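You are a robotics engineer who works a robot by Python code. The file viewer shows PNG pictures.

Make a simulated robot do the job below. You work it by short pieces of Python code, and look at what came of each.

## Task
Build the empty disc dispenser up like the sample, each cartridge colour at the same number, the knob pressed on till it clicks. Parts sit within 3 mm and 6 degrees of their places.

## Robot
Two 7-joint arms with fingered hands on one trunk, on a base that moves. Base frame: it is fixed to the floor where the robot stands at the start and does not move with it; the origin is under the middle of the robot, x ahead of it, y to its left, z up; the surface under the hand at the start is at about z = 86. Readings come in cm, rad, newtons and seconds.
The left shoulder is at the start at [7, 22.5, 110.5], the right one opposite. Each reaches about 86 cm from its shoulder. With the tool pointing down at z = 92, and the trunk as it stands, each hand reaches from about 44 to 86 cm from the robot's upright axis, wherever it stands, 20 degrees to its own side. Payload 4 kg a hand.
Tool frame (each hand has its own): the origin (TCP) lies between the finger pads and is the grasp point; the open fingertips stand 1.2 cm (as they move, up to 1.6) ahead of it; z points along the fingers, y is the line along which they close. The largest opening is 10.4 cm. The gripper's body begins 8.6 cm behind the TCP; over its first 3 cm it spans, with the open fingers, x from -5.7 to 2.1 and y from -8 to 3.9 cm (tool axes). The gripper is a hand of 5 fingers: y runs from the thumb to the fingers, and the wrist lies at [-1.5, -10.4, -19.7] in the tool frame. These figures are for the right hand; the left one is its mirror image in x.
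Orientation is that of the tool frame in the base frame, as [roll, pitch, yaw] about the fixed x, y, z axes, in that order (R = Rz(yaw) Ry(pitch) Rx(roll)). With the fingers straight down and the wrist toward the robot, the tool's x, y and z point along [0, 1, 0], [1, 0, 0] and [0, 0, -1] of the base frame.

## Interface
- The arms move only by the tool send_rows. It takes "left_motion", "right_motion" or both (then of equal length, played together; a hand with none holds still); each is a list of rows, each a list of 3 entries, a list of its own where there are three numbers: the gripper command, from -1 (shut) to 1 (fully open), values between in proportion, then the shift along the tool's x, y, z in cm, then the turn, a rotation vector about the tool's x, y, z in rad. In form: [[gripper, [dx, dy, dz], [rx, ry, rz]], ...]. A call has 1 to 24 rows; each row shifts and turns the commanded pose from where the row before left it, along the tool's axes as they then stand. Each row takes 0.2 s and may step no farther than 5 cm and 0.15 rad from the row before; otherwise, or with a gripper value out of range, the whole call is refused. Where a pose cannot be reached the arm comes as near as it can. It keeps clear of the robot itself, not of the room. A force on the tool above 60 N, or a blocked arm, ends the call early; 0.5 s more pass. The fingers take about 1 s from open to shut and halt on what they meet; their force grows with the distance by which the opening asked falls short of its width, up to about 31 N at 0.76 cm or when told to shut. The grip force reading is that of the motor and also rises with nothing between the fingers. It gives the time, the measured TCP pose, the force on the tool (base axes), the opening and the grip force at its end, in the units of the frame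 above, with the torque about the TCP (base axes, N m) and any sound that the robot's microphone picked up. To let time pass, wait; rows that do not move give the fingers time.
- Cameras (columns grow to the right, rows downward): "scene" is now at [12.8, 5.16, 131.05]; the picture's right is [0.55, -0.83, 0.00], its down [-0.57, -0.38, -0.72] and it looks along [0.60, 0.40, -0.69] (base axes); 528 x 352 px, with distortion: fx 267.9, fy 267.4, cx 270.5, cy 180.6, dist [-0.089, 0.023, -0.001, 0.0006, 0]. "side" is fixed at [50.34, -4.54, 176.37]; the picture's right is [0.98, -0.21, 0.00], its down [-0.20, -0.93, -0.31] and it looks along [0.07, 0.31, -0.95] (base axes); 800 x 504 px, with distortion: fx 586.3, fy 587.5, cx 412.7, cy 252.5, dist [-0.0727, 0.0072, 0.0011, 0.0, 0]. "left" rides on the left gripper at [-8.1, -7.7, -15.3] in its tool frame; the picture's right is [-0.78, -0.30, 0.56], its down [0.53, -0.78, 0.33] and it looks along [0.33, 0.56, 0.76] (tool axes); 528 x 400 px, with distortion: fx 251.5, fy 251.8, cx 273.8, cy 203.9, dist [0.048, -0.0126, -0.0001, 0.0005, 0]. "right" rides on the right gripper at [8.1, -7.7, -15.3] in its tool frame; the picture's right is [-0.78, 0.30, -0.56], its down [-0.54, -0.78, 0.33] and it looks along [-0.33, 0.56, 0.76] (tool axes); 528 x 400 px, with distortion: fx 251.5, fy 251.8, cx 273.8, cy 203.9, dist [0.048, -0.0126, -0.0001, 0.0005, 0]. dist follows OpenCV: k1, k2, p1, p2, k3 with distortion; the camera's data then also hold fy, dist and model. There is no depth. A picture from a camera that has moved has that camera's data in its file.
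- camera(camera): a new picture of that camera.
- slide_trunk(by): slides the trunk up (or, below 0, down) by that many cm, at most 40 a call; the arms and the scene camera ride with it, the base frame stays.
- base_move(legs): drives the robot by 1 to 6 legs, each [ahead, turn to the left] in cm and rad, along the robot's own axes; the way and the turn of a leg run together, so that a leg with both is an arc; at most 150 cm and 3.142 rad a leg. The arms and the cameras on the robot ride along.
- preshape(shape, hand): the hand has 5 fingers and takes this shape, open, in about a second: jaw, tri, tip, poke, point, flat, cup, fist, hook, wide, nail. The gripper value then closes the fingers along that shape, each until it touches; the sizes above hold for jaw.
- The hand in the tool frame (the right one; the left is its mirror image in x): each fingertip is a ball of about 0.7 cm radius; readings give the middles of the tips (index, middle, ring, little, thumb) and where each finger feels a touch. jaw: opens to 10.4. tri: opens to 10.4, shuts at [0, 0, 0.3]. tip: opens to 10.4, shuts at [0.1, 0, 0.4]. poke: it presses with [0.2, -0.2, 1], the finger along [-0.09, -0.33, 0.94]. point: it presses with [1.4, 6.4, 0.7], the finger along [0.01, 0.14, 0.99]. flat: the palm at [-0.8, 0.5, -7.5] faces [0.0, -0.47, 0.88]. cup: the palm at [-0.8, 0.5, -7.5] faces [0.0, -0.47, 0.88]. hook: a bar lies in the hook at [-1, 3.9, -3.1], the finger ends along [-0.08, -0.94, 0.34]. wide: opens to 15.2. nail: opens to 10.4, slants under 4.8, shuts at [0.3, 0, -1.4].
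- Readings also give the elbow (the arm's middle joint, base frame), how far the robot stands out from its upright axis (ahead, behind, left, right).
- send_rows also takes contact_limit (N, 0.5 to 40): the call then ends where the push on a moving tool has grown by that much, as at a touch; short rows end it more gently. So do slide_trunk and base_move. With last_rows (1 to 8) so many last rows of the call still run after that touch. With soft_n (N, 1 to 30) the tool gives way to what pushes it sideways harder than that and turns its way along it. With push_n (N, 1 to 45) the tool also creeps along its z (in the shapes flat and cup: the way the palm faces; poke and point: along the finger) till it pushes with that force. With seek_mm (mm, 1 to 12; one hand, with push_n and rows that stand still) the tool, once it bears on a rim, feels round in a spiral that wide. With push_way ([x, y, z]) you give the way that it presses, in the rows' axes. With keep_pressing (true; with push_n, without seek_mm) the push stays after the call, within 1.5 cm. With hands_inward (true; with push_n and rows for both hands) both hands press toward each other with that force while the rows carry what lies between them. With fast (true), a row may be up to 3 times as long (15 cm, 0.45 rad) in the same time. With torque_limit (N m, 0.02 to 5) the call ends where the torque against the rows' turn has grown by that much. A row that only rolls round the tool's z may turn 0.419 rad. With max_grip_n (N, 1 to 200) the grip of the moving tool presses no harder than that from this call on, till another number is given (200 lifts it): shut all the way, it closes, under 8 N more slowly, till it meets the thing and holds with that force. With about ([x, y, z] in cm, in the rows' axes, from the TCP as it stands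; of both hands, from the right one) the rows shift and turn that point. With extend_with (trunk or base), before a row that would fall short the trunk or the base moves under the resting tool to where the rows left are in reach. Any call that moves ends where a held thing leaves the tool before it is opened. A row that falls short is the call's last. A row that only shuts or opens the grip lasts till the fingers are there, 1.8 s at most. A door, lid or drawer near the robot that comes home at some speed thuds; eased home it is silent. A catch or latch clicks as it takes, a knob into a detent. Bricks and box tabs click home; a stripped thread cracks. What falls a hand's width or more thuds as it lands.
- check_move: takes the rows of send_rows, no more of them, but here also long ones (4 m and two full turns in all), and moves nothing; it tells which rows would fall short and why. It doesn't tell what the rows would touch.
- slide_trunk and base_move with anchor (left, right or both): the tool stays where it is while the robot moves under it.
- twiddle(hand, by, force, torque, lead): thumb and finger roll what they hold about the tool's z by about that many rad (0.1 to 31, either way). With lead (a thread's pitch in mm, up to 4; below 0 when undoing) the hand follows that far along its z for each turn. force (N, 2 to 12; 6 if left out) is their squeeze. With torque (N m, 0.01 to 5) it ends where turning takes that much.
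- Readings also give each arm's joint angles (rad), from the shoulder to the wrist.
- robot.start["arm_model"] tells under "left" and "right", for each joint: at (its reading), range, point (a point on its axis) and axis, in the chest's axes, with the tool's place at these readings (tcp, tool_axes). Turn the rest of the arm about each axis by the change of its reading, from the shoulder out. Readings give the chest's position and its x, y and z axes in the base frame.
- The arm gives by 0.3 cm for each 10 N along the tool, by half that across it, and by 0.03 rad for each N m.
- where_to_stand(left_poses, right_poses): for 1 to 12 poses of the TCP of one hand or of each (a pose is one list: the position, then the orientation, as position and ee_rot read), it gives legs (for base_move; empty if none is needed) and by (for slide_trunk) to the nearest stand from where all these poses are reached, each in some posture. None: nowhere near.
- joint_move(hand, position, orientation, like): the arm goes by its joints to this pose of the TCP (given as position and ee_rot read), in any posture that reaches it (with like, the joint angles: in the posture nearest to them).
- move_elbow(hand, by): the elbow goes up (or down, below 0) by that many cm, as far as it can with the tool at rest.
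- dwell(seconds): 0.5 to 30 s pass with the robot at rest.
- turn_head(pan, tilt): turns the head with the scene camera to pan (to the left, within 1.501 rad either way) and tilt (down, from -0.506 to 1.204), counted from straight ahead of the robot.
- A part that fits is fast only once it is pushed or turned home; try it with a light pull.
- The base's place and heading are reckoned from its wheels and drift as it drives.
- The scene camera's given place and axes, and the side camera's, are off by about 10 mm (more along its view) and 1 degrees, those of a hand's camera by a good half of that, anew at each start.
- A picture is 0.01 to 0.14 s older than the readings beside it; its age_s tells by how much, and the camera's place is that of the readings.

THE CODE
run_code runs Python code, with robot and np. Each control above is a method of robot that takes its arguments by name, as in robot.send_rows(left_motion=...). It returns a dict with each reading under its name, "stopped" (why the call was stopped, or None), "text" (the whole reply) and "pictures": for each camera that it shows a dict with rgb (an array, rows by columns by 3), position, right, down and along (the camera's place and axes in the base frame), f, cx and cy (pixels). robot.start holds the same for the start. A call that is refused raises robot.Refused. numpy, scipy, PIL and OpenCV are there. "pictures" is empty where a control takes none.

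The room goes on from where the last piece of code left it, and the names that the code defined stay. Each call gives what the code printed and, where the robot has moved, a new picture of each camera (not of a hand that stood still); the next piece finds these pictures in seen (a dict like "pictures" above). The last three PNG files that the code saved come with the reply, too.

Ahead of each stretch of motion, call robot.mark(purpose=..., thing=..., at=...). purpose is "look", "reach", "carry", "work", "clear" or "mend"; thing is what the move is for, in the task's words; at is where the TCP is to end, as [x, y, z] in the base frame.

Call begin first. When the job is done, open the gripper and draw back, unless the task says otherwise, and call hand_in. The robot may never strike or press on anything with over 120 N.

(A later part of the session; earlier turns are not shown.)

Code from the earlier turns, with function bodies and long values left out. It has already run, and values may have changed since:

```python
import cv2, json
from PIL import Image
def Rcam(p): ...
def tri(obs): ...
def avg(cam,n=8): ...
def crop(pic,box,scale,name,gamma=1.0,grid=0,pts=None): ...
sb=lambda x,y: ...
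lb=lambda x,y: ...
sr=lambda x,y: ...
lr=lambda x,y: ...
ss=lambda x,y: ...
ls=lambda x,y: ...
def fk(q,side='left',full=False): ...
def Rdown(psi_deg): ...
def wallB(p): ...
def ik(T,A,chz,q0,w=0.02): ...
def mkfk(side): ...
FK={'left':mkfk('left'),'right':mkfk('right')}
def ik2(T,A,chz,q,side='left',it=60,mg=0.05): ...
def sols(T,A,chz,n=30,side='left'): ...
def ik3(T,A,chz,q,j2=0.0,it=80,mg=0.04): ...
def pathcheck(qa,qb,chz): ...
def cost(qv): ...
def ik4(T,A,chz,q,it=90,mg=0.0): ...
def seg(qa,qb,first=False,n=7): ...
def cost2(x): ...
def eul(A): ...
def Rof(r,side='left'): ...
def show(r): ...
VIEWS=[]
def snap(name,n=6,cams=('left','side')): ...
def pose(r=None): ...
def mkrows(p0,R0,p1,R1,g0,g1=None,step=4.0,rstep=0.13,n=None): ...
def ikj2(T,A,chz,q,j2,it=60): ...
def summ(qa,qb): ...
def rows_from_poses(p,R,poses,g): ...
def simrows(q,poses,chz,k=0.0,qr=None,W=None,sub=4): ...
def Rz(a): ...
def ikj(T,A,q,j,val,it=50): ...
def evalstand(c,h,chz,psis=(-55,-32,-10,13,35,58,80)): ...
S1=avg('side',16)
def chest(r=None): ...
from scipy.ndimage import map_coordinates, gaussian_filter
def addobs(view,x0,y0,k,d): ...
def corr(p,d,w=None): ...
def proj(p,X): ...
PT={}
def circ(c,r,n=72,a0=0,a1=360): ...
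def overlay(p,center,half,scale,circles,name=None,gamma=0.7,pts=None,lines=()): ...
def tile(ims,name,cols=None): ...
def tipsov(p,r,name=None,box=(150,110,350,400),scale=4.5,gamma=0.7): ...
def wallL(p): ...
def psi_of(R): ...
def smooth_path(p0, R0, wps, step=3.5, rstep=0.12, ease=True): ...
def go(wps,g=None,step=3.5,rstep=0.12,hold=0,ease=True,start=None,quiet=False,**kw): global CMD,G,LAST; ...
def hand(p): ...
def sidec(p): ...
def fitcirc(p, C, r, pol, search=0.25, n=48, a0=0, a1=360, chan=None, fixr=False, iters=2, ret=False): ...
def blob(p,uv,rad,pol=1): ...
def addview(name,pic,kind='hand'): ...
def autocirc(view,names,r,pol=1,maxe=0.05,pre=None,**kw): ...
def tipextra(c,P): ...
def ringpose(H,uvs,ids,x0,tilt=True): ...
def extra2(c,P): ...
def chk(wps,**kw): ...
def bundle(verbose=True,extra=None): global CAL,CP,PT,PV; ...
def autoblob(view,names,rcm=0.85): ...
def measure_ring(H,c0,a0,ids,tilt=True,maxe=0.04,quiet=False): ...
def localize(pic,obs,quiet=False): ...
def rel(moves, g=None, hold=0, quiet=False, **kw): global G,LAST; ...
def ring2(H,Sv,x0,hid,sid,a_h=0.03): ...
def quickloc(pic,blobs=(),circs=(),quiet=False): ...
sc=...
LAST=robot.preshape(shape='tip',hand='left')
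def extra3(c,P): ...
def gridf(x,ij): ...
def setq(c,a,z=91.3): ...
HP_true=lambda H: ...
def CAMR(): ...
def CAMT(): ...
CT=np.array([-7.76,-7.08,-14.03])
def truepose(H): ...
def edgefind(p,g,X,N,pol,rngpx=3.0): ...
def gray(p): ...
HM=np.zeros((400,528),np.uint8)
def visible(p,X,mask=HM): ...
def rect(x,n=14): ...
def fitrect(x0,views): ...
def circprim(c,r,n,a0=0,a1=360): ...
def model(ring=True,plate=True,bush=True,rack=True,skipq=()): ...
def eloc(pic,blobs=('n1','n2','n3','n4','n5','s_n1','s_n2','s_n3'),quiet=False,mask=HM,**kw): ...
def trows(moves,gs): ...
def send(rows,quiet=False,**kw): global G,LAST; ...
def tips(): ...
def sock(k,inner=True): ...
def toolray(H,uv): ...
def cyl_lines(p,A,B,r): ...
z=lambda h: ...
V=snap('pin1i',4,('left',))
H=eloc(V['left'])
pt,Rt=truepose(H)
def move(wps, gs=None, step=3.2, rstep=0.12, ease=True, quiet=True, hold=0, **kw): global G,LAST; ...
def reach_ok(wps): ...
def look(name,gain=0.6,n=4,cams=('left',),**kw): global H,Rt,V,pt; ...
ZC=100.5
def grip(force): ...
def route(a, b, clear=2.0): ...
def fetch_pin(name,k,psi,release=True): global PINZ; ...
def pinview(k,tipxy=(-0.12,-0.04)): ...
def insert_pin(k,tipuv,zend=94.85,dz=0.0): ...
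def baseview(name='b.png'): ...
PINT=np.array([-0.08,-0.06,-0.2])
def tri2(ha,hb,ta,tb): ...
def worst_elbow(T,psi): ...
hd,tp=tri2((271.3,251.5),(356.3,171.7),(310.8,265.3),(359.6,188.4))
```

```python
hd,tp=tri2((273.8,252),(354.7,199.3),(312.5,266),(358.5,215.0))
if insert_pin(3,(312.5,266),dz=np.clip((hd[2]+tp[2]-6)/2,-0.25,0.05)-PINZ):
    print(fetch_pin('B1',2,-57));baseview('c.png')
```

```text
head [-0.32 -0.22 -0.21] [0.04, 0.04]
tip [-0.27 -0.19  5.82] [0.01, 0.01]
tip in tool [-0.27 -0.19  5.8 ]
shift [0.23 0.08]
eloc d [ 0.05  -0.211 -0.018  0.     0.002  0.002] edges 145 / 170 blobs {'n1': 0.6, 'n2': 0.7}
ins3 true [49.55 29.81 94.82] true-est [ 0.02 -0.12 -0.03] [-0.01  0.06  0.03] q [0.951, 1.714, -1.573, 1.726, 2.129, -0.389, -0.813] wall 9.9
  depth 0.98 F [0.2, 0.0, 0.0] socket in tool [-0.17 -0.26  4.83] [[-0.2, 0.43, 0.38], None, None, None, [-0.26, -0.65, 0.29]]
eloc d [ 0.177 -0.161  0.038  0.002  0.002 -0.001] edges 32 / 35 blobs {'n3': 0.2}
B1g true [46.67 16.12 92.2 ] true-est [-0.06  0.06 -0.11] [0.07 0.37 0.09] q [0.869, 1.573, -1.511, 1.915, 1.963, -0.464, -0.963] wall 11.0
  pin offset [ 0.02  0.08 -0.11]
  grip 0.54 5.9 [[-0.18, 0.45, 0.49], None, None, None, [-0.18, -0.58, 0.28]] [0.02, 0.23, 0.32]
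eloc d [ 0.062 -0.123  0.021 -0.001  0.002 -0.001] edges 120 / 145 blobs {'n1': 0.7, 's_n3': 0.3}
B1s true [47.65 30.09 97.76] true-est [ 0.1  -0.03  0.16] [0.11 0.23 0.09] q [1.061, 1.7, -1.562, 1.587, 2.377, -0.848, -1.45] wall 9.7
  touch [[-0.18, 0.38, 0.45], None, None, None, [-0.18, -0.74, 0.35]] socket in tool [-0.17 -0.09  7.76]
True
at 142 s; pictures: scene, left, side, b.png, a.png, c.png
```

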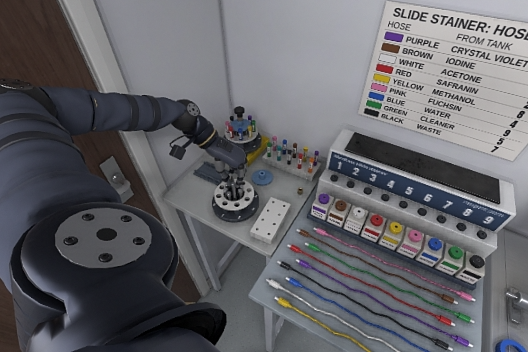

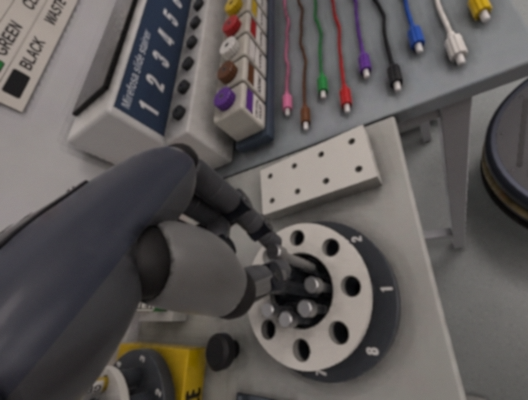

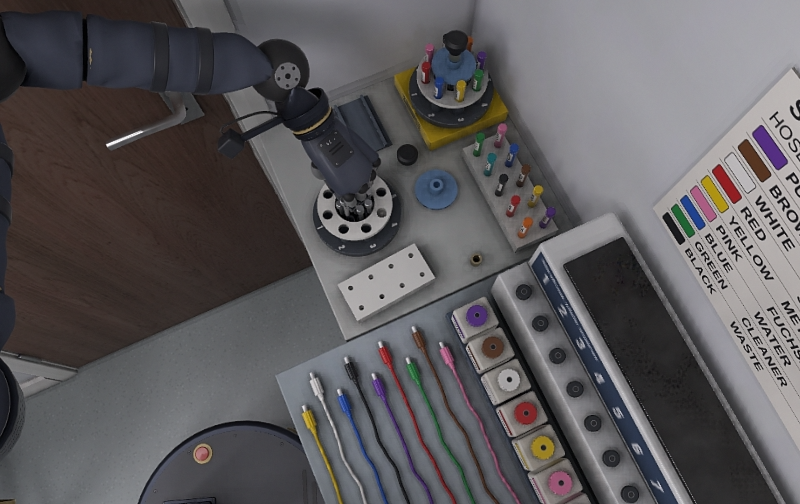

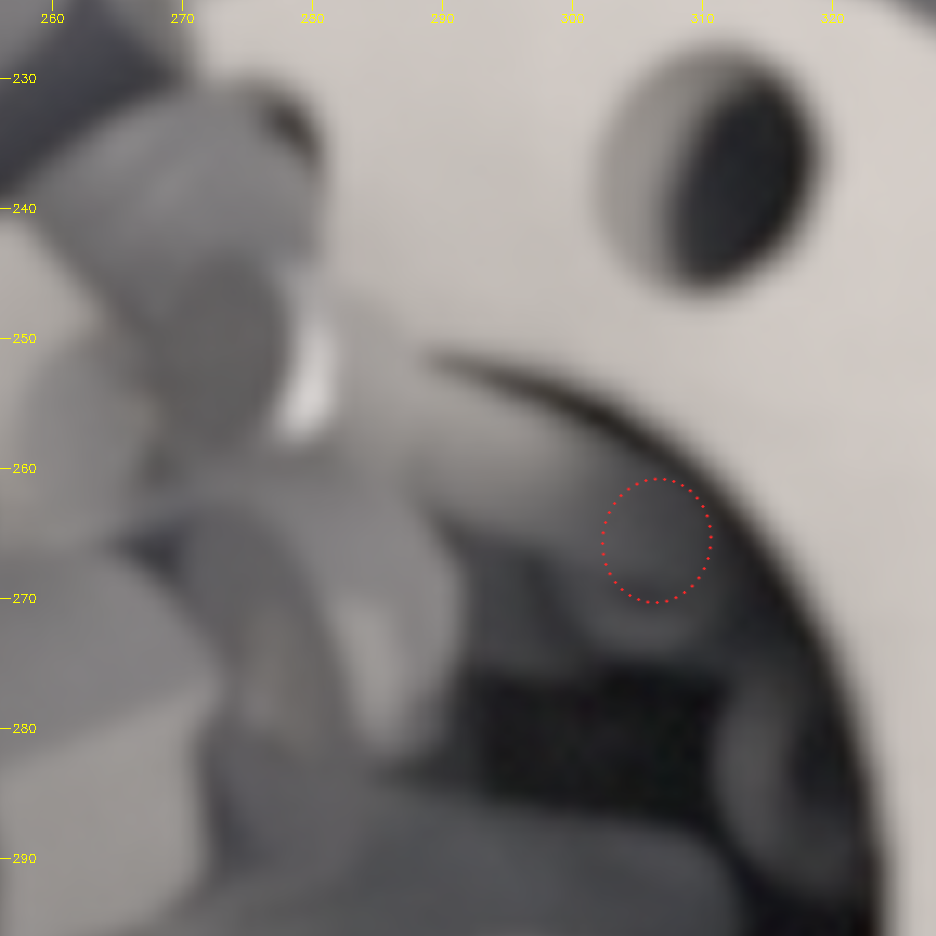

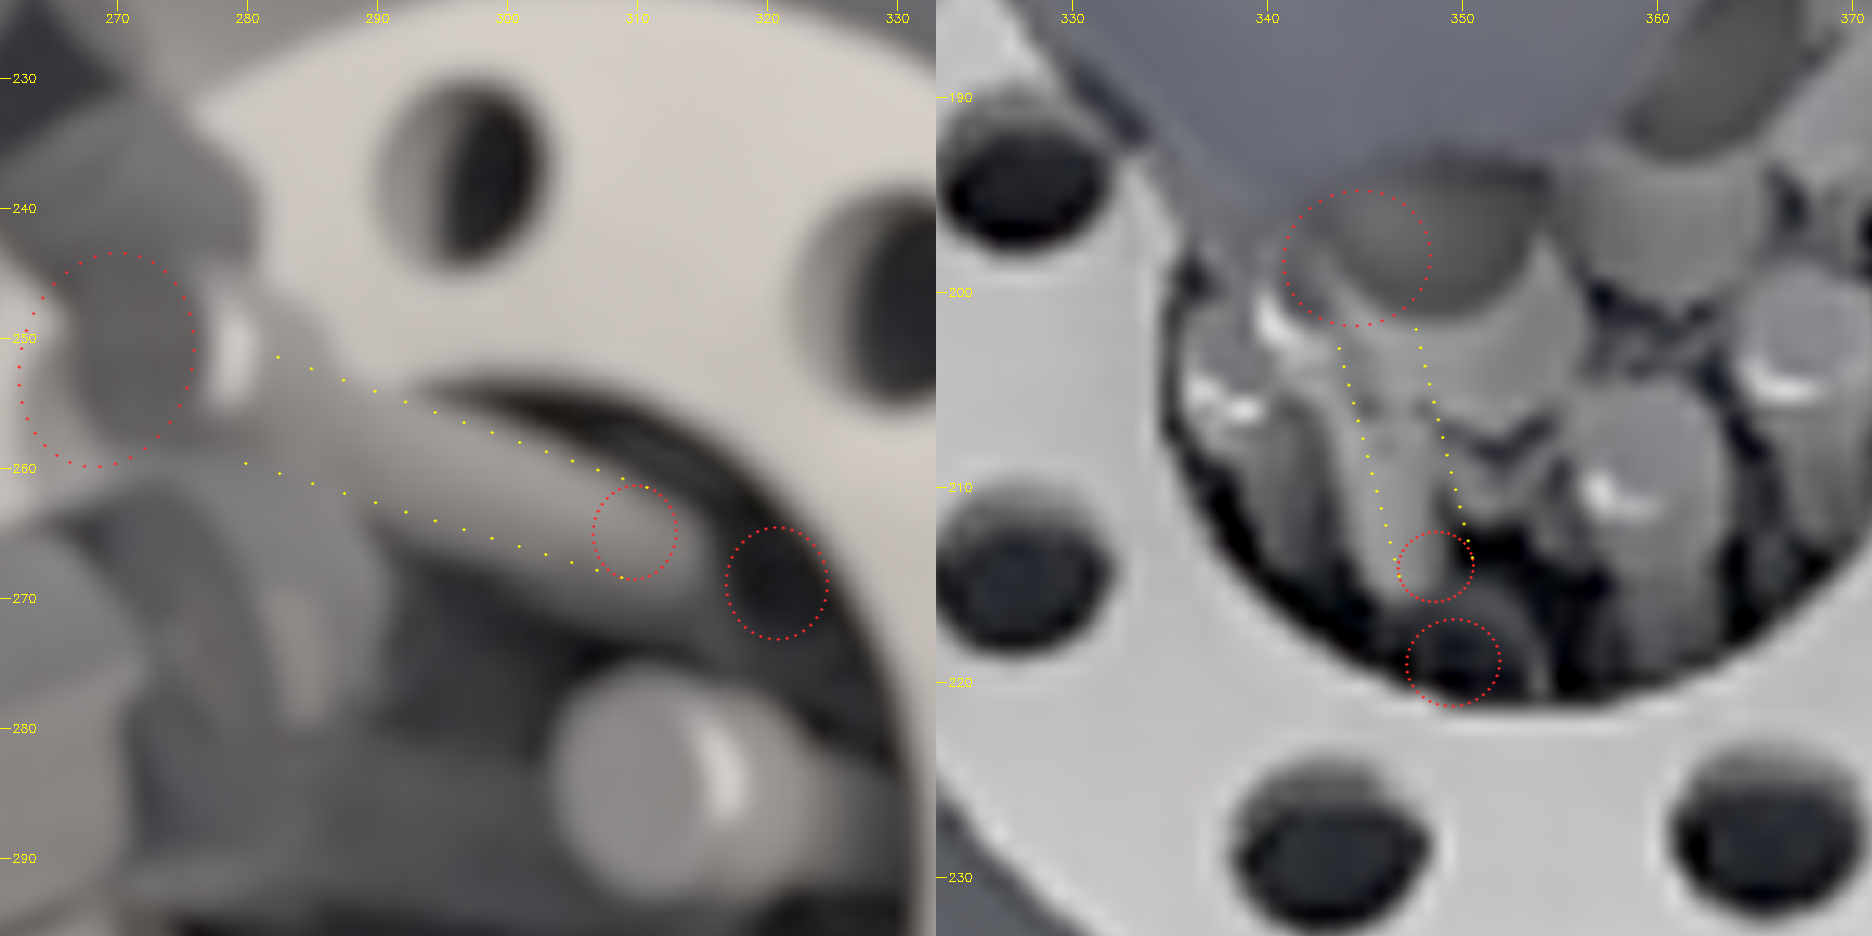

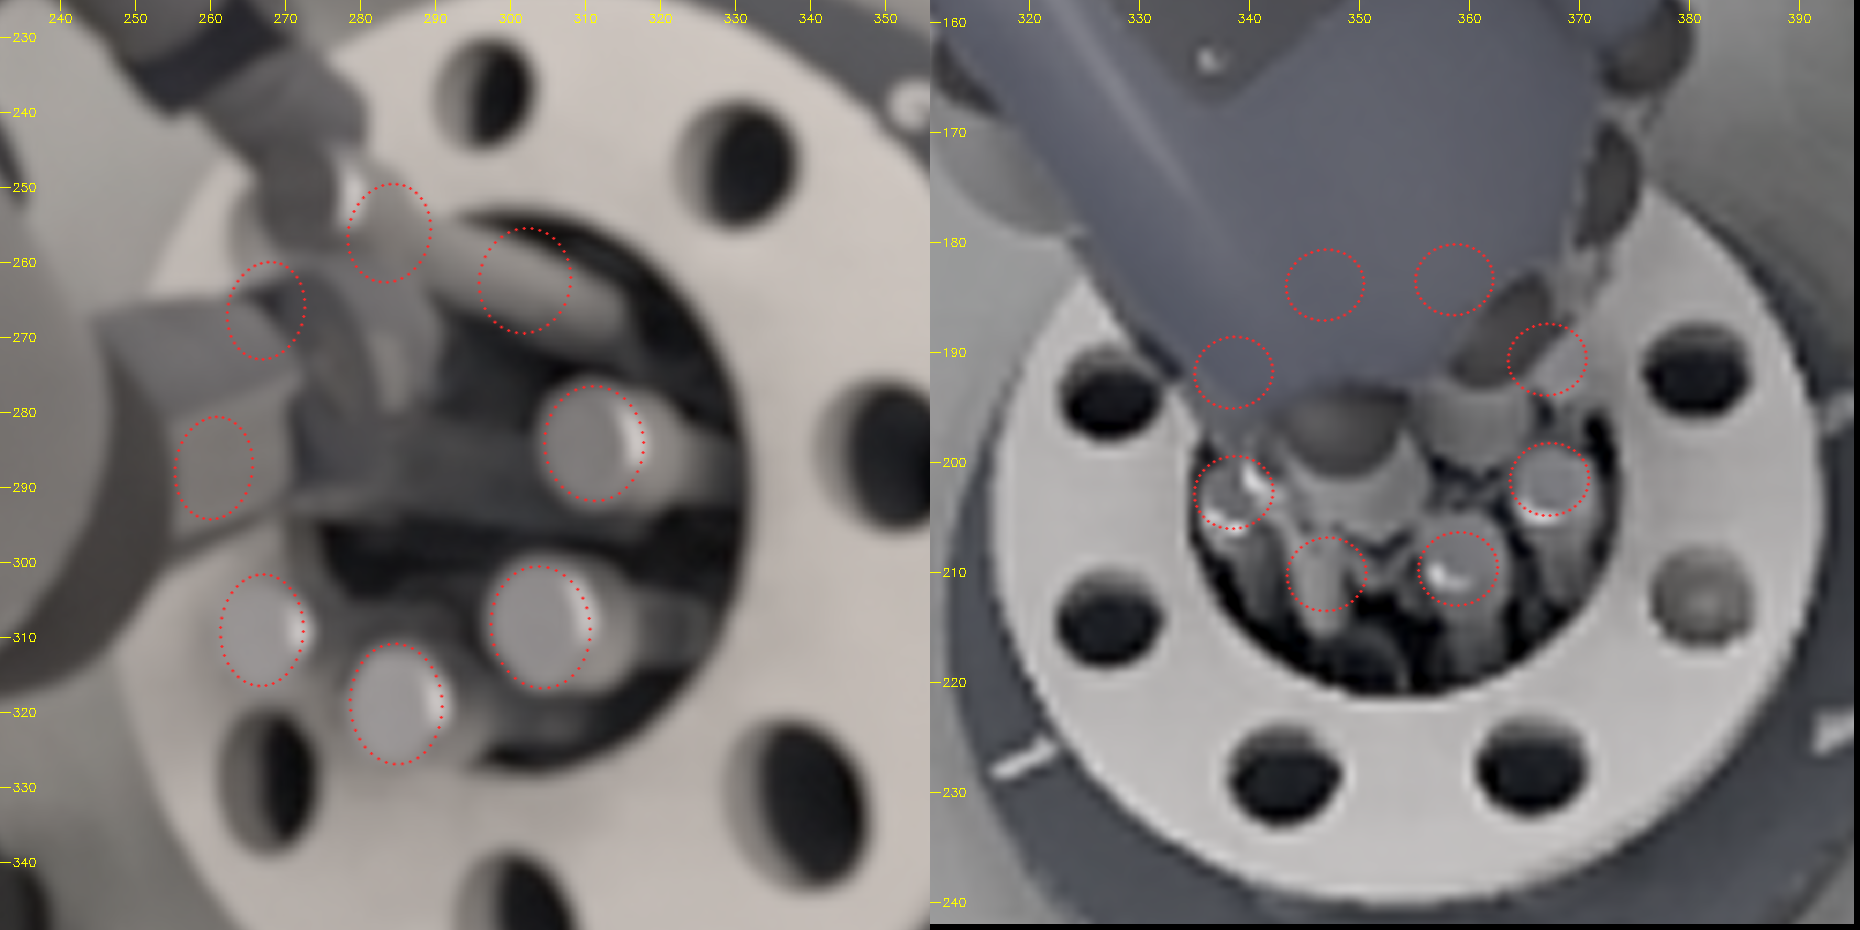

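```python
hd,tp=tri2((272.5,251),(343.5,199.3),(312.2,267.3),(347.1,213.9))
print(insert_pin(2,(312.2,267.3),dz=np.clip((hd[2]+tp[2]-6)/2,-0.25,0.05)-PINZ))
def unwrap(p,c,z0,z1,r=0.62):
    az=np.arange(90,331,2.);zs=np.linspace(z1,z0,60);A,Z=np.meshgrid(np.radians(az),zs)
    X=np.stack([c[0]+r*np.cos(A),c[1]+r*np.sin(A),Z],-1);uv=proj(p,X.reshape(-1,3))
    im=np.stack([map_coordinates(p['rgb'][...,k].astype(float),[uv[:,1],uv[:,0]],order=1) for k in range(3)],-1).reshape(len(zs),len(az),3)
    ca=np.degrees(np.arctan2(*(p['position'][:2]-np.array(c[:2]))[::-1]))%360
    im[:,np.abs((az-ca+180)%360-180)>80]=0
    im=cv2.resize((255*(np.clip(im,0,255)/255)**0.7).astype(np.uint8),None,fx=4,fy=4)
    for a_ in(150,180,192,210,240):cv2.line(im,((a_-90)*2,0),((a_-90)*2,12),(255,255,0),1);cv2.putText(im,str(a_),((a_-90)*2-10,24),0,0.35,(255,255,0))
    return im
sp=lambda i:np.array([sc[0]+4.6*np.cos(np.radians(sc[2]+45*i)),sc[1]+4.6*np.sin(np.radians(sc[2]+45*i))])
tile([unwrap(CP['ringdown'],sp(0),94,98),unwrap(CP['ringdown'],sp(1),94,98),unwrap(CP['ringhover'],sp(1),94,98),unwrap(CP['ringover'],sp(2),94,98),unwrap(CP['ringover'],PT['teal'],89,94),unwrap(CP['ringover'],PT['black'],89,94),unwrap(CP['tip0'],PT['orange'],89,94),unwrap(CP['tip0'],PT['red'],89,94),unwrap(CP['ringhover'],PT['teal'],89,94)],'a.png',3)
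tile([crop(S1,(480,200,660,330),5,None,0.7,20),crop(VIEWS[1]['left'],(385,0,528,160),4.5,None,0.7,20)],'c.png')
```

```text
head [-0.28 -0.09 -0.18] [0.0, 0.0]
tip [-0.22 -0.27  5.81] [0.02, 0.02]
tip in tool [-0.2  -0.28  5.81]
shift [ 0.13 -0.13]
eloc d [ 0.115 -0.132  0.013 -0.001  0.002 -0.   ] edges 108 / 130 blobs {'n1': 0.7}
ins2 true [47.77 30.05 94.84] true-est [ 0.02  0.09 -0.01] [ 0.16  0.2  -0.03] q [1.03, 1.651, -1.611, 1.539, 2.435, -0.792, -1.527] wall 10.3
  depth 0.97 F [0.0, -1.0, 0.1] socket in tool [-0.25 -0.19  4.84] [[-0.21, 0.45, 0.49], None, None, None, [-0.15, -0.76, 0.42]]
True
at 144 s; pictures: scene, left, side, b.png, a.png, c.png
```

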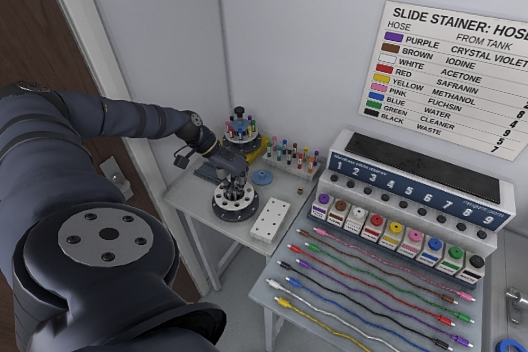

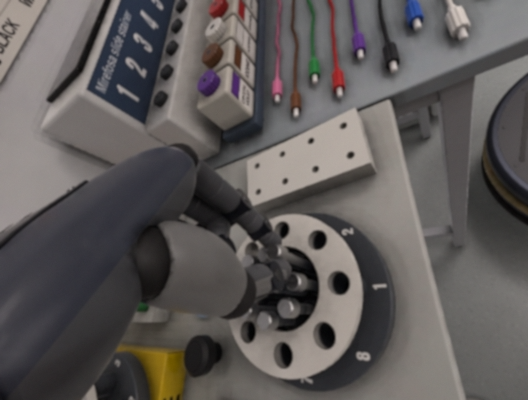

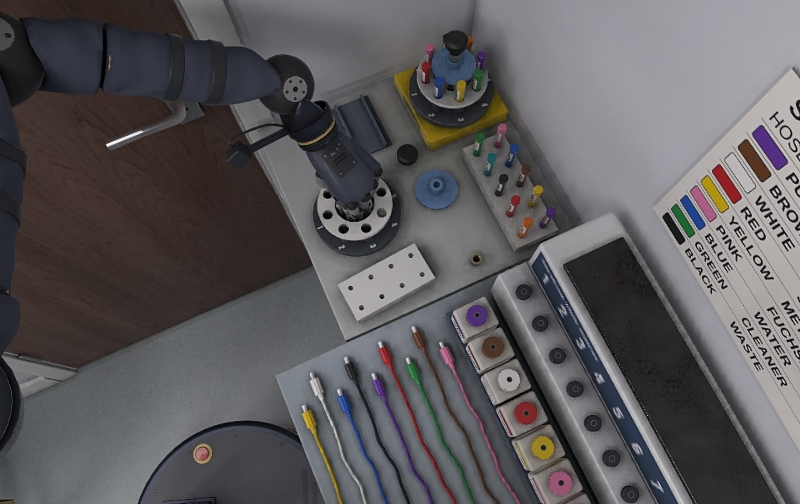

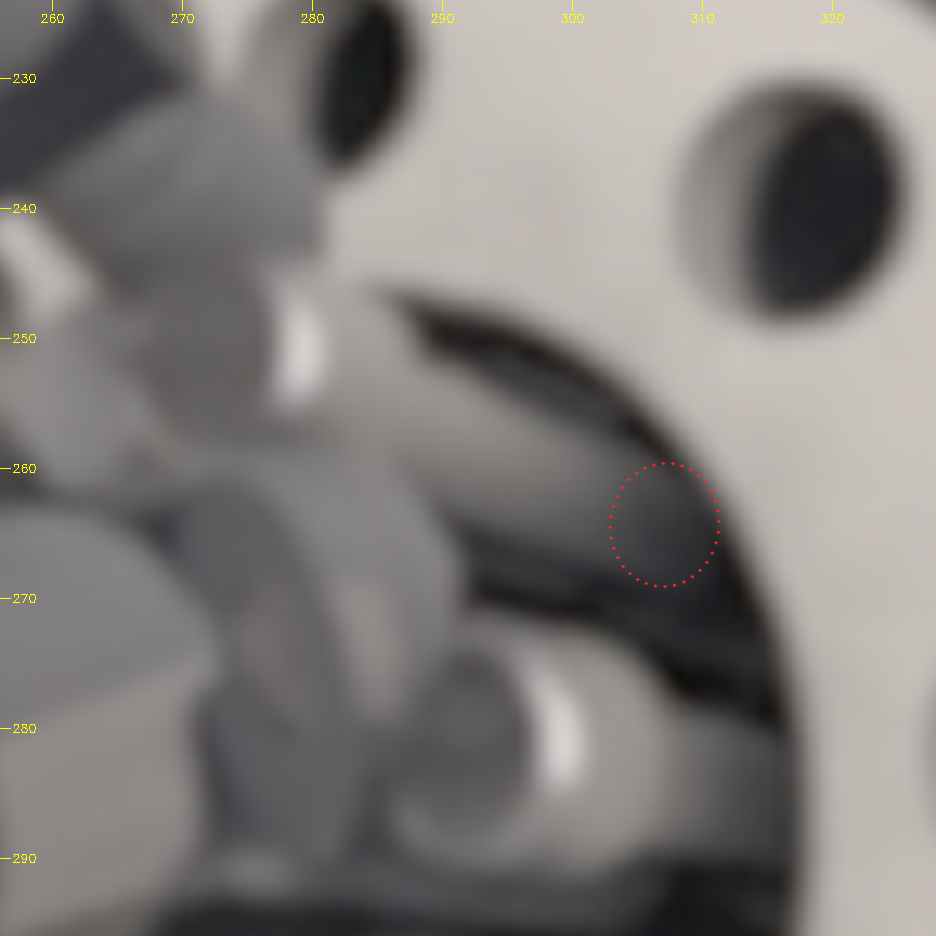

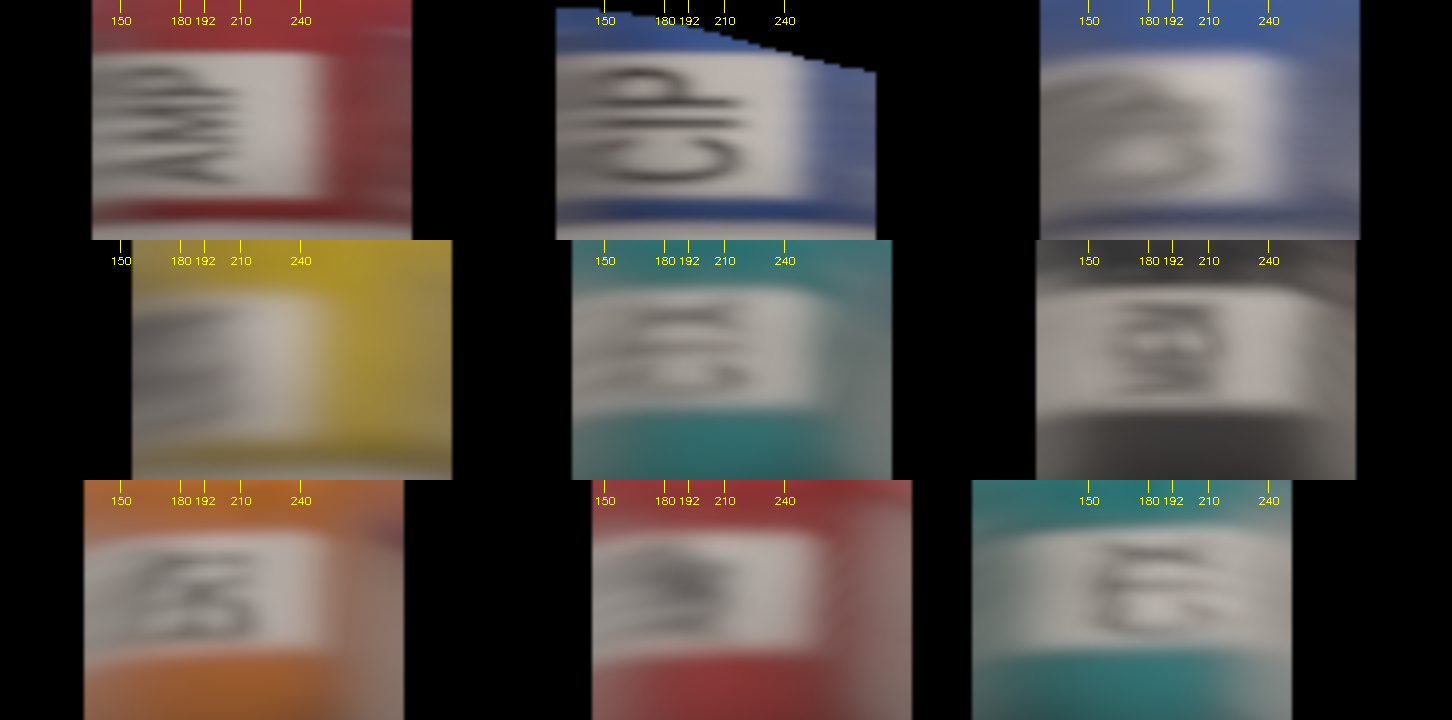

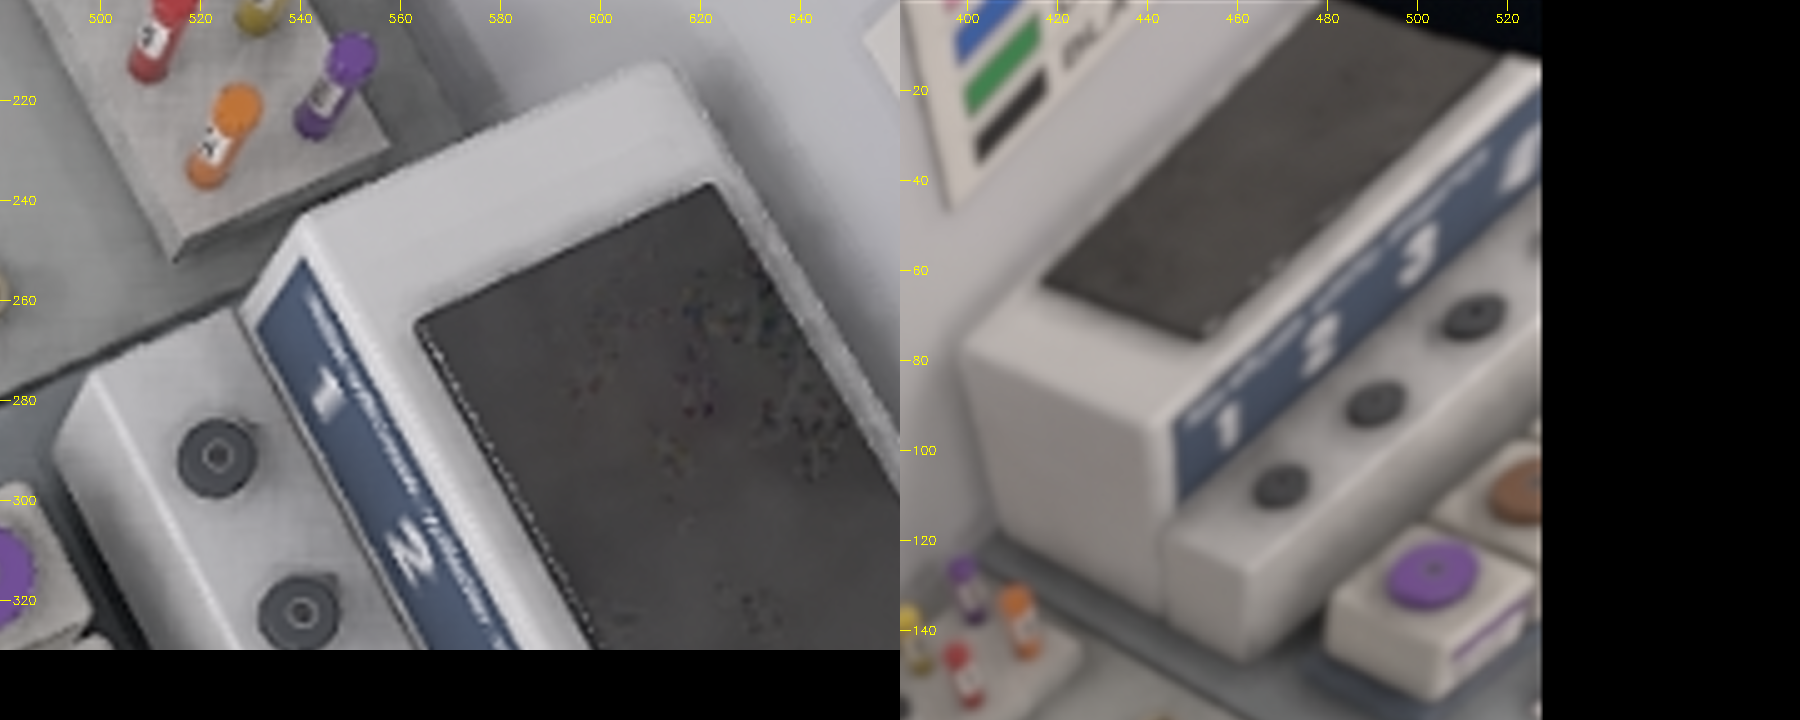

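```python
print(tri([(CP['side'],(541,242.5)),(CP['raised'],(443,94))]))
print(tri([(CP['side'],(612,212)),(CP['raised'],(400,77))]))
for c in ['red','blue','yellow','green','purple','orange','black','pink','teal','brown','plate','bush']: print(c,PT[c].round(2))
Sv=sidec(avg('side',8));Sn=Sv
crop(Sv,(280,60,680,340),3,'a.png',0.7,20)
Image.fromarray(np.clip(CP['raised']['rgb'],0,255).astype(np.uint8)).resize((1056,800)).save('b.png')
print(HM.shape if hasattr(HM,'shape') else HM)
print([k for k in PT])
```

```text
(array([ 71.8063041 ,  15.67820301, 103.49823439]), [0.24, 0.24])
(array([ 82.94825767,  18.12340131, 103.01114834]), [0.02, 0.02])
red [73.02 26.25 94.06]
blue [75.19 34.89 94.05]
yellow [76.9  27.12 94.06]
green [70.45 37.93 94.04]
purple [77.73 23.22 94.05]
orange [73.89 22.33 94.07]
black [72.14 30.15 94.05]
pink [74.34 38.83 94.06]
teal [71.3  34.04 94.05]
brown [76.02 30.99 94.05]
plate [62.51 33.83 88.36]
bush [65.89 20.17 87.67]
(400, 528)
['A1', 'A2', 'A3', 'A4', 'B1', 'B2', 'B3', 'B4', 'black', 'blue', 'brown', 'bush', 'green', 'n1', 'n2', 'n3', 'n4', 'n5', 'n8', 'orange', 'pink', 'plate', 'post', 'purple', 'red', 's_blue', 's_green', 's_n1', 's_n2', 's_n3', 's_pur', 's_red', 's_yel', 'teal', 'yellow', 'o1', 'i1', 'r1', 'o2', 'i2', 'r2', 'o3', 'i3', 'r3', 'o4', 'i4', 'r4', 'o5', 'i5', 'r5', 'o6', 'i6', 'r6', 'o7', 'i7', 'r7', 'o8', 'i8', 'r8', 'q1', 'q2', 'q3', 'q4', 'q5', 'q6', 'q7', 'q8']
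at 144 s; pictures: a.png, b.png
```

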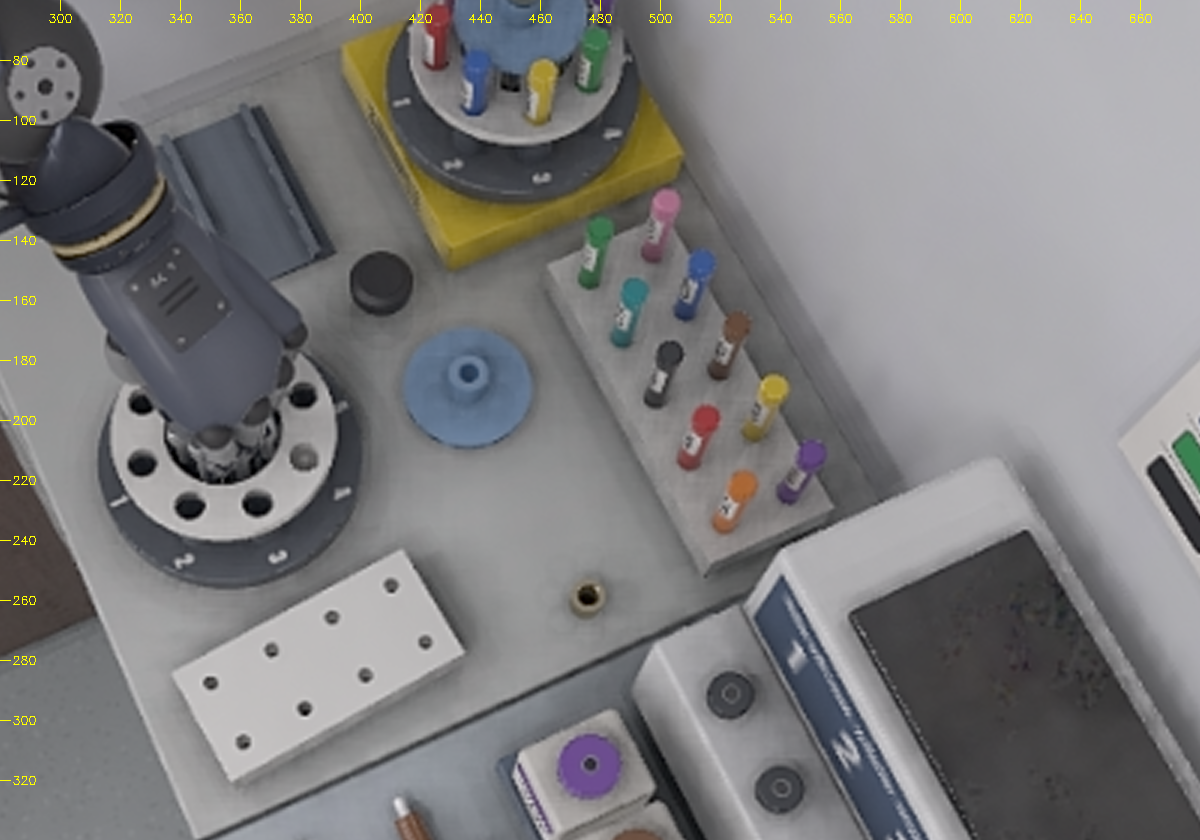

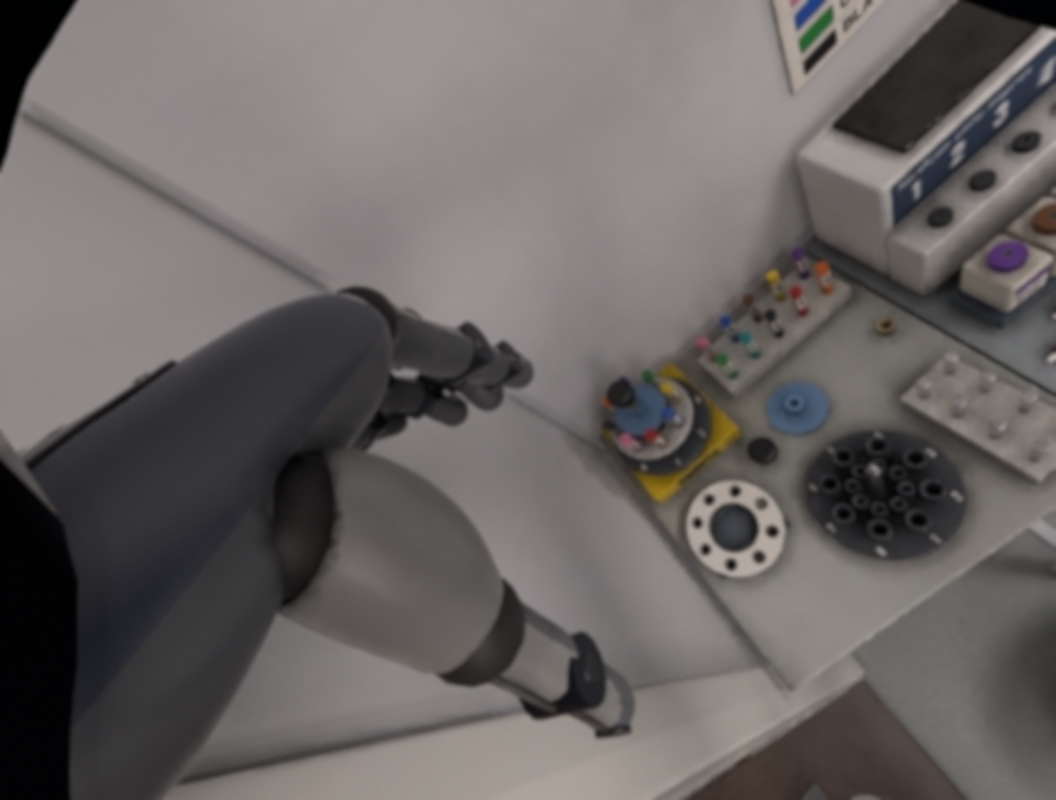

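```python
print(LAST['left_fingertips'],LAST['left_opening'],PINT,PINZ,ZC,CT)
print({k:v for k,v in LAST.items() if k not in('pictures','text')})
COL=['red','blue','yellow','green','purple','orange','black','pink']
for k,c in enumerate(COL,1):
    for psi in (-15,0,12,30,45):
        print(c,psi,'pick',worst_elbow(PT[c]+[0,0,-0.4],psi)[1:3],'hi',worst_elbow(PT[c]+[0,0,9],psi)[1:3],'place',worst_elbow(sock(k,False)+[0,0,95],psi)[1:3])
```

```text
, 1.458], 'right_wrist_force': [0.0, 0.0, -0.7], 'right_wrist_torque': [-0.01, -0.03, 0.01], 'right_opening': 10.36, 'right_finger_force': 0.2, 'right_shape': 'jaw', 'right_fingertips': [[0.63, 5.86, 0.32], [-1.17, 5.86, 0.37], [-2.82, 5.86, -0.01], [-4.22, 5.68, -1.9], [0.01, -5.9, 0.2]], 'right_joint angles': [2.18, 0.283, -1.204, 1.902, 1.656, -1.918, 1.63], 'right_elbow': [34.36, -50.54, 150.11], "left joints allow a turn about the tool's z of": [2.269, -0.524], 'trunk travel left (down, up)': [-80.6, 13.4], 'robot x, y, heading': [4.74, -17.53, -0.113], 'stands out': [44.9, 27.0, 67.3, 36.4], 'chest position': [4.62, -17.13, 131.06], 'chest axes': [[0.9935, -0.1141, -0.0001], [0.1141, 0.9935, -0.0002], [0.0001, 0.0002, 1.0]], 'head pan, tilt': [0.852, 0.798], 'stops so far': 1}
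red -15 pick [(21.2, [1.7, -0.7, -0.3]), (21.3, [1.8, -0.6, -0.4])] hi [(19.2, [1.6, -0.8, -0.2]), (19.2, [1.7, -0.7, -0.2])] place [(10.3, [2.6, -0.1, -1.1]), (9.2, [1.9, -0.2, -0.4])]
red 0 pick [(20.5, [1.3, -0.6, 0.2]), (20.7, [1.4, -0.6, 0.3])] hi [(18.7, [1.3, -0.8, 0.3]), (18.7, [1.4, -0.8, 0.3])] place [(10.3, [3.3, 0.2, -1.6]), (9.2, [0.7, -0.2, 1.0])]
red 12 pick [(20.7, [1.0, -0.7, 0.6]), (20.8, [1.1, -0.6, 0.7])] hi [(19.0, [1.1, -0.9, 0.6]), (19.0, [1.2, -0.8, 0.7])] place [(10.2, [3.4, 0.4, -1.5]), (9.2, [0.4, -0.4, 1.4])]
red 30 pick [(21.9, [0.8, -0.9, 1.1]), (22.0, [0.9, -0.8, 1.2])] hi [(20.2, [0.9, -1.1, 1.0]), (20.1, [1.0, -1.0, 1.1])] place [(10.0, [0.3, -0.7, 1.8]), (9.2, [0.4, -0.7, 1.7])]
red 45 pick [(23.6, [0.7, -1.1, 1.3]), (23.7, [0.8, -1.0, 1.4])] hi [(21.9, [0.8, -1.3, 1.3]), (21.8, [0.9, -1.2, 1.3])] place [(9.9, [0.4, -1.0, 1.9]), (9.4, [0.5, -1.0, 1.9])]
blue -15 pick [None, None] hi [(23.3, [1.9, -0.9, -0.7]), (23.3, [2.1, -0.9, -0.7])] place [(9.9, [1.3, -0.1, 0.2]), (9.2, [1.4, -0.2, 0.1])]
blue 0 pick [(24.3, [1.7, -0.7, -0.4]), (24.3, [2.0, -0.6, -0.4])] hi [(21.1, [1.6, -0.8, -0.2]), (21.1, [1.8, -0.8, -0.2])] place [(9.9, [0.5, -0.3, 1.3]), (9.2, [0.6, -0.4, 1.0])]
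blue 12 pick [(23.2, [1.4, -0.6, 0.1]), (23.3, [1.6, -0.6, 0.1])] hi [(20.6, [1.3, -0.8, 0.2]), (20.6, [1.5, -0.8, 0.2])] place [(9.9, [0.4, -0.5, 1.5]), (9.3, [0.5, -0.5, 1.4])]
blue 30 pick [(23.5, [1.0, -0.8, 0.7]), (23.6, [1.2, -0.7, 0.8])] hi [(21.1, [1.0, -0.9, 0.7]), (21.1, [1.2, -0.9, 0.8])] place [(9.9, [0.4, -0.8, 1.8]), (9.5, [0.4, -0.8, 1.7])]
blue 45 pick [(25.0, [0.9, -0.9, 1.1]), (25.1, [1.0, -0.8, 1.1])] hi [(22.6, [0.9, -1.1, 1.0]), (22.5, [1.0, -1.0, 1.1])] place [(10.2, [0.5, -1.1, 1.9]), (9.9, [0.5, -1.1, 1.9])]
yellow -15 pick [(26.2, [1.8, -0.7, -0.6]), (26.3, [2.1, -0.7, -0.6])] hi [(23.2, [1.7, -0.9, -0.4]), (23.2, [1.9, -0.8, -0.4])] place [(9.9, [1.4, -0.3, 0.1]), (9.5, [1.4, -0.3, 0.1])]
yellow 0 pick [(24.6, [1.4, -0.7, 0.0]), (24.7, [1.6, -0.6, 0.0])] hi [(22.2, [1.4, -0.8, 0.1]), (22.2, [1.5, -0.8, 0.1])] place [(9.9, [0.7, -0.4, 1.0]), (9.5, [0.8, -0.4, 0.9])]
yellow 12 pick [(24.5, [1.1, -0.7, 0.4]), (24.6, [1.3, -0.6, 0.5])] hi [(22.3, [1.2, -0.9, 0.5]), (22.2, [1.3, -0.8, 0.5])] place [(10.0, [0.5, -0.6, 1.3]), (9.7, [0.6, -0.6, 1.3])]
yellow 30 pick [(25.6, [0.9, -0.9, 0.9]), (25.6, [1.0, -0.8, 1.0])] hi [(23.4, [0.9, -1.0, 0.9]), (23.4, [1.0, -1.0, 1.0])] place [(10.3, [0.5, -0.9, 1.6]), (10.1, [0.5, -0.9, 1.6])]
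yellow 45 pick [(27.5, [0.8, -1.0, 1.2]), (27.6, [0.9, -1.0, 1.3])] hi [(25.3, [0.8, -1.2, 1.2]), (25.2, [1.0, -1.1, 1.2])] place [(10.8, [0.5, -1.1, 1.8]), (10.8, [0.5, -1.1, 1.8])]
green -15 pick [(21.4, [2.1, -0.8, -0.9]), (21.4, [2.3, -0.7, -1.0])] hi [(18.3, [1.9, -0.9, -0.7]), (18.3, [2.1, -0.8, -0.7])] place [(10.2, [1.6, -0.3, -0.1]), (10.0, [1.6, -0.4, -0.1])]
green 0 pick [(19.2, [1.8, -0.6, -0.3]), (19.3, [2.0, -0.6, -0.4])] hi [(16.9, [1.6, -0.8, -0.2]), (16.9, [1.8, -0.7, -0.2])] place [(10.1, [1.0, -0.4, 0.7]), (9.9, [1.0, -0.4, 0.7])]
green 12 pick [(18.5, [1.4, -0.6, 0.2]), (18.7, [1.6, -0.5, 0.2])] hi [(16.5, [1.4, -0.8, 0.2]), (16.6, [1.5, -0.7, 0.2])] place [(10.2, [0.7, -0.6, 1.2]), (10.0, [0.7, -0.6, 1.1])]
green 30 pick [(18.8, [1.0, -0.7, 0.8]), (19.0, [1.1, -0.7, 0.8])] hi [(16.9, [1.1, -0.9, 0.7]), (17.0, [1.2, -0.9, 0.8])] place [(10.6, [0.6, -0.8, 1.5]), (10.5, [0.6, -0.8, 1.5])]
green 45 pick [(19.9, [0.9, -0.9, 1.1]), (20.0, [1.0, -0.8, 1.2])] hi [(18.0, [0.9, -1.1, 1.0]), (18.0, [1.0, -1.0, 1.1])] place [(11.2, [0.6, -1.1, 1.7]), (11.2, [0.6, -1.1, 1.7])]
purple -15 pick [(26.7, [1.7, -0.7, -0.4]), (26.8, [1.9, -0.6, -0.4])] hi [(24.0, [1.6, -0.9, -0.3]), (24.0, [1.8, -0.8, -0.3])] place [(10.2, [1.9, -0.4, -0.5]), (10.0, [1.9, -0.4, -0.4])]
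purple 0 pick [(25.7, [1.3, -0.7, 0.2]), (25.7, [1.5, -0.6, 0.2])] hi [(23.4, [1.3, -0.9, 0.2]), (23.3, [1.4, -0.8, 0.3])] place [(10.1, [1.2, -0.3, 0.5]), (9.9, [1.2, -0.4, 0.4])]
purple 12 pick [(25.8, [1.0, -0.7, 0.6]), (25.8, [1.2, -0.7, 0.6])] hi [(23.6, [1.1, -0.9, 0.6]), (23.6, [1.2, -0.8, 0.6])] place [(10.2, [0.8, -0.5, 1.0]), (10.0, [0.9, -0.5, 1.0])]
purple 30 pick [(27.2, [0.8, -0.9, 1.0]), (27.2, [0.9, -0.8, 1.1])] hi [(25.1, [0.9, -1.1, 1.0]), (25.0, [1.0, -1.0, 1.0])] place [(10.4, [0.7, -0.7, 1.4]), (10.3, [0.7, -0.8, 1.4])]
purple 45 pick [(29.3, [0.7, -1.1, 1.3]), (29.4, [0.9, -1.0, 1.4])] hi [(27.2, [0.8, -1.3, 1.2]), (27.1, [0.9, -1.2, 1.3])] place [(10.9, [0.6, -1.0, 1.6]), (10.9, [0.6, -1.0, 1.7])]
orange -15 pick [(22.1, [1.5, -0.7, -0.2]), (22.3, [1.7, -0.6, -0.2])] hi [(20.2, [1.5, -0.8, -0.1]), (20.2, [1.6, -0.7, -0.1])] place [(10.0, [2.3, -0.3, -0.8]), (9.7, [2.1, -0.4, -0.7])]
orange 0 pick [(21.8, [1.2, -0.7, 0.4]), (21.9, [1.3, -0.6, 0.4])] hi [(20.0, [1.2, -0.9, 0.4]), (20.0, [1.3, -0.8, 0.4])] place [(9.9, [1.5, -0.3, 0.2]), (9.5, [1.4, -0.3, 0.2])]
orange 12 pick [(22.1, [0.9, -0.8, 0.7]), (22.3, [1.0, -0.7, 0.8])] hi [(20.4, [1.0, -1.0, 0.7]), (20.4, [1.1, -0.9, 0.8])] place [(9.9, [0.9, -0.4, 0.9]), (9.5, [1.0, -0.4, 0.9])]
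orange 30 pick [(23.6, [0.7, -1.0, 1.2]), (23.7, [0.8, -0.9, 1.2])] hi [(21.9, [0.8, -1.2, 1.1]), (21.9, [0.9, -1.1, 1.2])] place [(10.0, [0.7, -0.6, 1.4]), (9.7, [0.7, -0.7, 1.4])]
orange 45 pick [(25.5, [0.7, -1.2, 1.4]), (25.6, [0.8, -1.1, 1.5])] hi [(23.8, [0.8, -1.3, 1.3]), (23.7, [0.9, -1.2, 1.4])] place [(10.3, [0.7, -0.9, 1.6]), (10.1, [0.6, -0.9, 1.6])]
black -15 pick [(20.6, [1.8, -0.7, -0.5]), (20.7, [2.0, -0.6, -0.6])] hi [(18.4, [1.7, -0.8, -0.4]), (18.4, [1.8, -0.8, -0.4])] place [(9.9, [2.6, -0.3, -1.1]), (9.3, [2.3, -0.3, -0.9])]
black 0 pick [(19.6, [1.4, -0.6, 0.1]), (19.8, [1.6, -0.5, 0.1])] hi [(17.8, [1.4, -0.8, 0.1]), (17.8, [1.5, -0.7, 0.1])] place [(10.0, [1.5, -0.1, 0.2]), (9.2, [1.5, -0.2, 0.2])]
black 12 pick [(19.6, [1.1, -0.7, 0.5]), (19.7, [1.2, -0.6, 0.6])] hi [(17.8, [1.2, -0.9, 0.5]), (17.8, [1.3, -0.8, 0.5])] place [(9.9, [0.7, -0.3, 1.2]), (9.2, [0.9, -0.3, 0.9])]
black 30 pick [(20.5, [0.9, -0.9, 1.0]), (20.6, [0.9, -0.8, 1.1])] hi [(18.7, [0.9, -1.0, 0.9]), (18.7, [1.0, -1.0, 1.0])] place [(9.9, [0.6, -0.6, 1.6]), (9.3, [0.6, -0.6, 1.4])]
black 45 pick [(22.0, [0.7, -1.0, 1.3]), (22.1, [0.9, -1.0, 1.4])] hi [(20.2, [0.8, -1.2, 1.2]), (20.2, [0.9, -1.1, 1.3])] place [(9.9, [0.6, -0.8, 1.8]), (9.5, [0.6, -0.8, 1.7])]
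pink -15 pick [None, None] hi [(26.8, [2.0, -1.0, -1.0]), (26.8, [2.2, -1.0, -1.0])] place [(10.2, [2.9, -0.2, -1.4]), (9.2, [2.3, -0.2, -0.9])]
pink 0 pick [(26.4, [1.9, -0.7, -0.7]), (26.5, [2.2, -0.7, -0.7])] hi [(21.5, [1.7, -0.9, -0.4]), (21.5, [1.9, -0.8, -0.4])] place [(10.3, [3.5, 0.1, -1.8]), (9.2, [1.1, -0.2, 0.5])]
pink 12 pick [(23.7, [1.6, -0.6, -0.1]), (23.7, [1.8, -0.6, -0.1])] hi [(20.5, [1.5, -0.8, 0.0]), (20.4, [1.6, -0.7, 0.0])] place [(10.3, [3.4, 0.3, -1.5]), (9.2, [0.6, -0.3, 1.2])]
pink 30 pick [(23.3, [1.2, -0.7, 0.5]), (23.4, [1.3, -0.6, 0.6])] hi [(20.6, [1.1, -0.9, 0.6]), (20.5, [1.3, -0.8, 0.6])] place [(10.0, [3.5, 0.6, -1.4]), (9.2, [0.5, -0.6, 1.6])]
pink 45 pick [(24.5, [0.9, -0.8, 0.9]), (24.6, [1.1, -0.8, 1.0])] hi [(21.8, [0.9, -1.0, 0.9]), (21.7, [1.1, -1.0, 1.0])] place [(9.9, [0.5, -0.8, 1.9]), (9.3, [0.5, -0.9, 1.8])]
at 144 s; pictures: none, as the robot has not moved
```

```python
print(LAST['left_fingertips'],LAST['left_opening'],PINT,PINZ,ZC,CT,LAST['left_joint angles'])
for nm in ('tip0',):
    vv=[v for v in VIEWS if v['name']==nm]
    if vv:print(vv[0]['r']['left_fingertips'],vv[0]['r']['left_opening'])
print(VIEWS[-3]['name'],VIEWS[-3]['r']['left_fingertips'],VIEWS[-3]['r']['left_opening'])
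cs=[(PT[c],0.68) for c in COL+['teal','brown']]
Hh=CP['tip0']
tile([overlay(Sn,np.r_[74,30,91],70,8,cs,None,0.65),overlay(CP['hi'],np.r_[74,30,91],70,8,cs,None,0.65)],'a.png')
im=np.clip(H['rgb'],0,255).astype(np.uint8);crop(H,(0,0,528,400),2.2,'b.png',0.6,40)
```

```text
[[-0.08, 0.96, 0.49], [0.88, -0.19, -5.88], [2.5, -0.27, -6.55], [3.69, -0.58, -7.03], [0.01, -1.21, 0.28]] 0.35 [-0.08 -0.06 -0.2 ] -0.30645623847989106 100.5 [ -7.76  -7.08 -14.03] [1.03, 1.651, -1.611, 1.539, 2.435, -0.792, -1.527]
[[-0.01, 5.93, 0.18], [0.9, -0.2, -4.15], [2.59, -0.58, -5.09], [3.64, -0.72, -5.64], [0.04, -6.05, 0.13]] 9.91
B1g [[0.0, 1.68, 0.4], [0.91, -0.37, -4.73], [2.42, -0.79, -5.46], [3.68, -0.99, -6.08], [0.02, -1.86, 0.26]] 1.93
at 144 s; pictures: b.png
```

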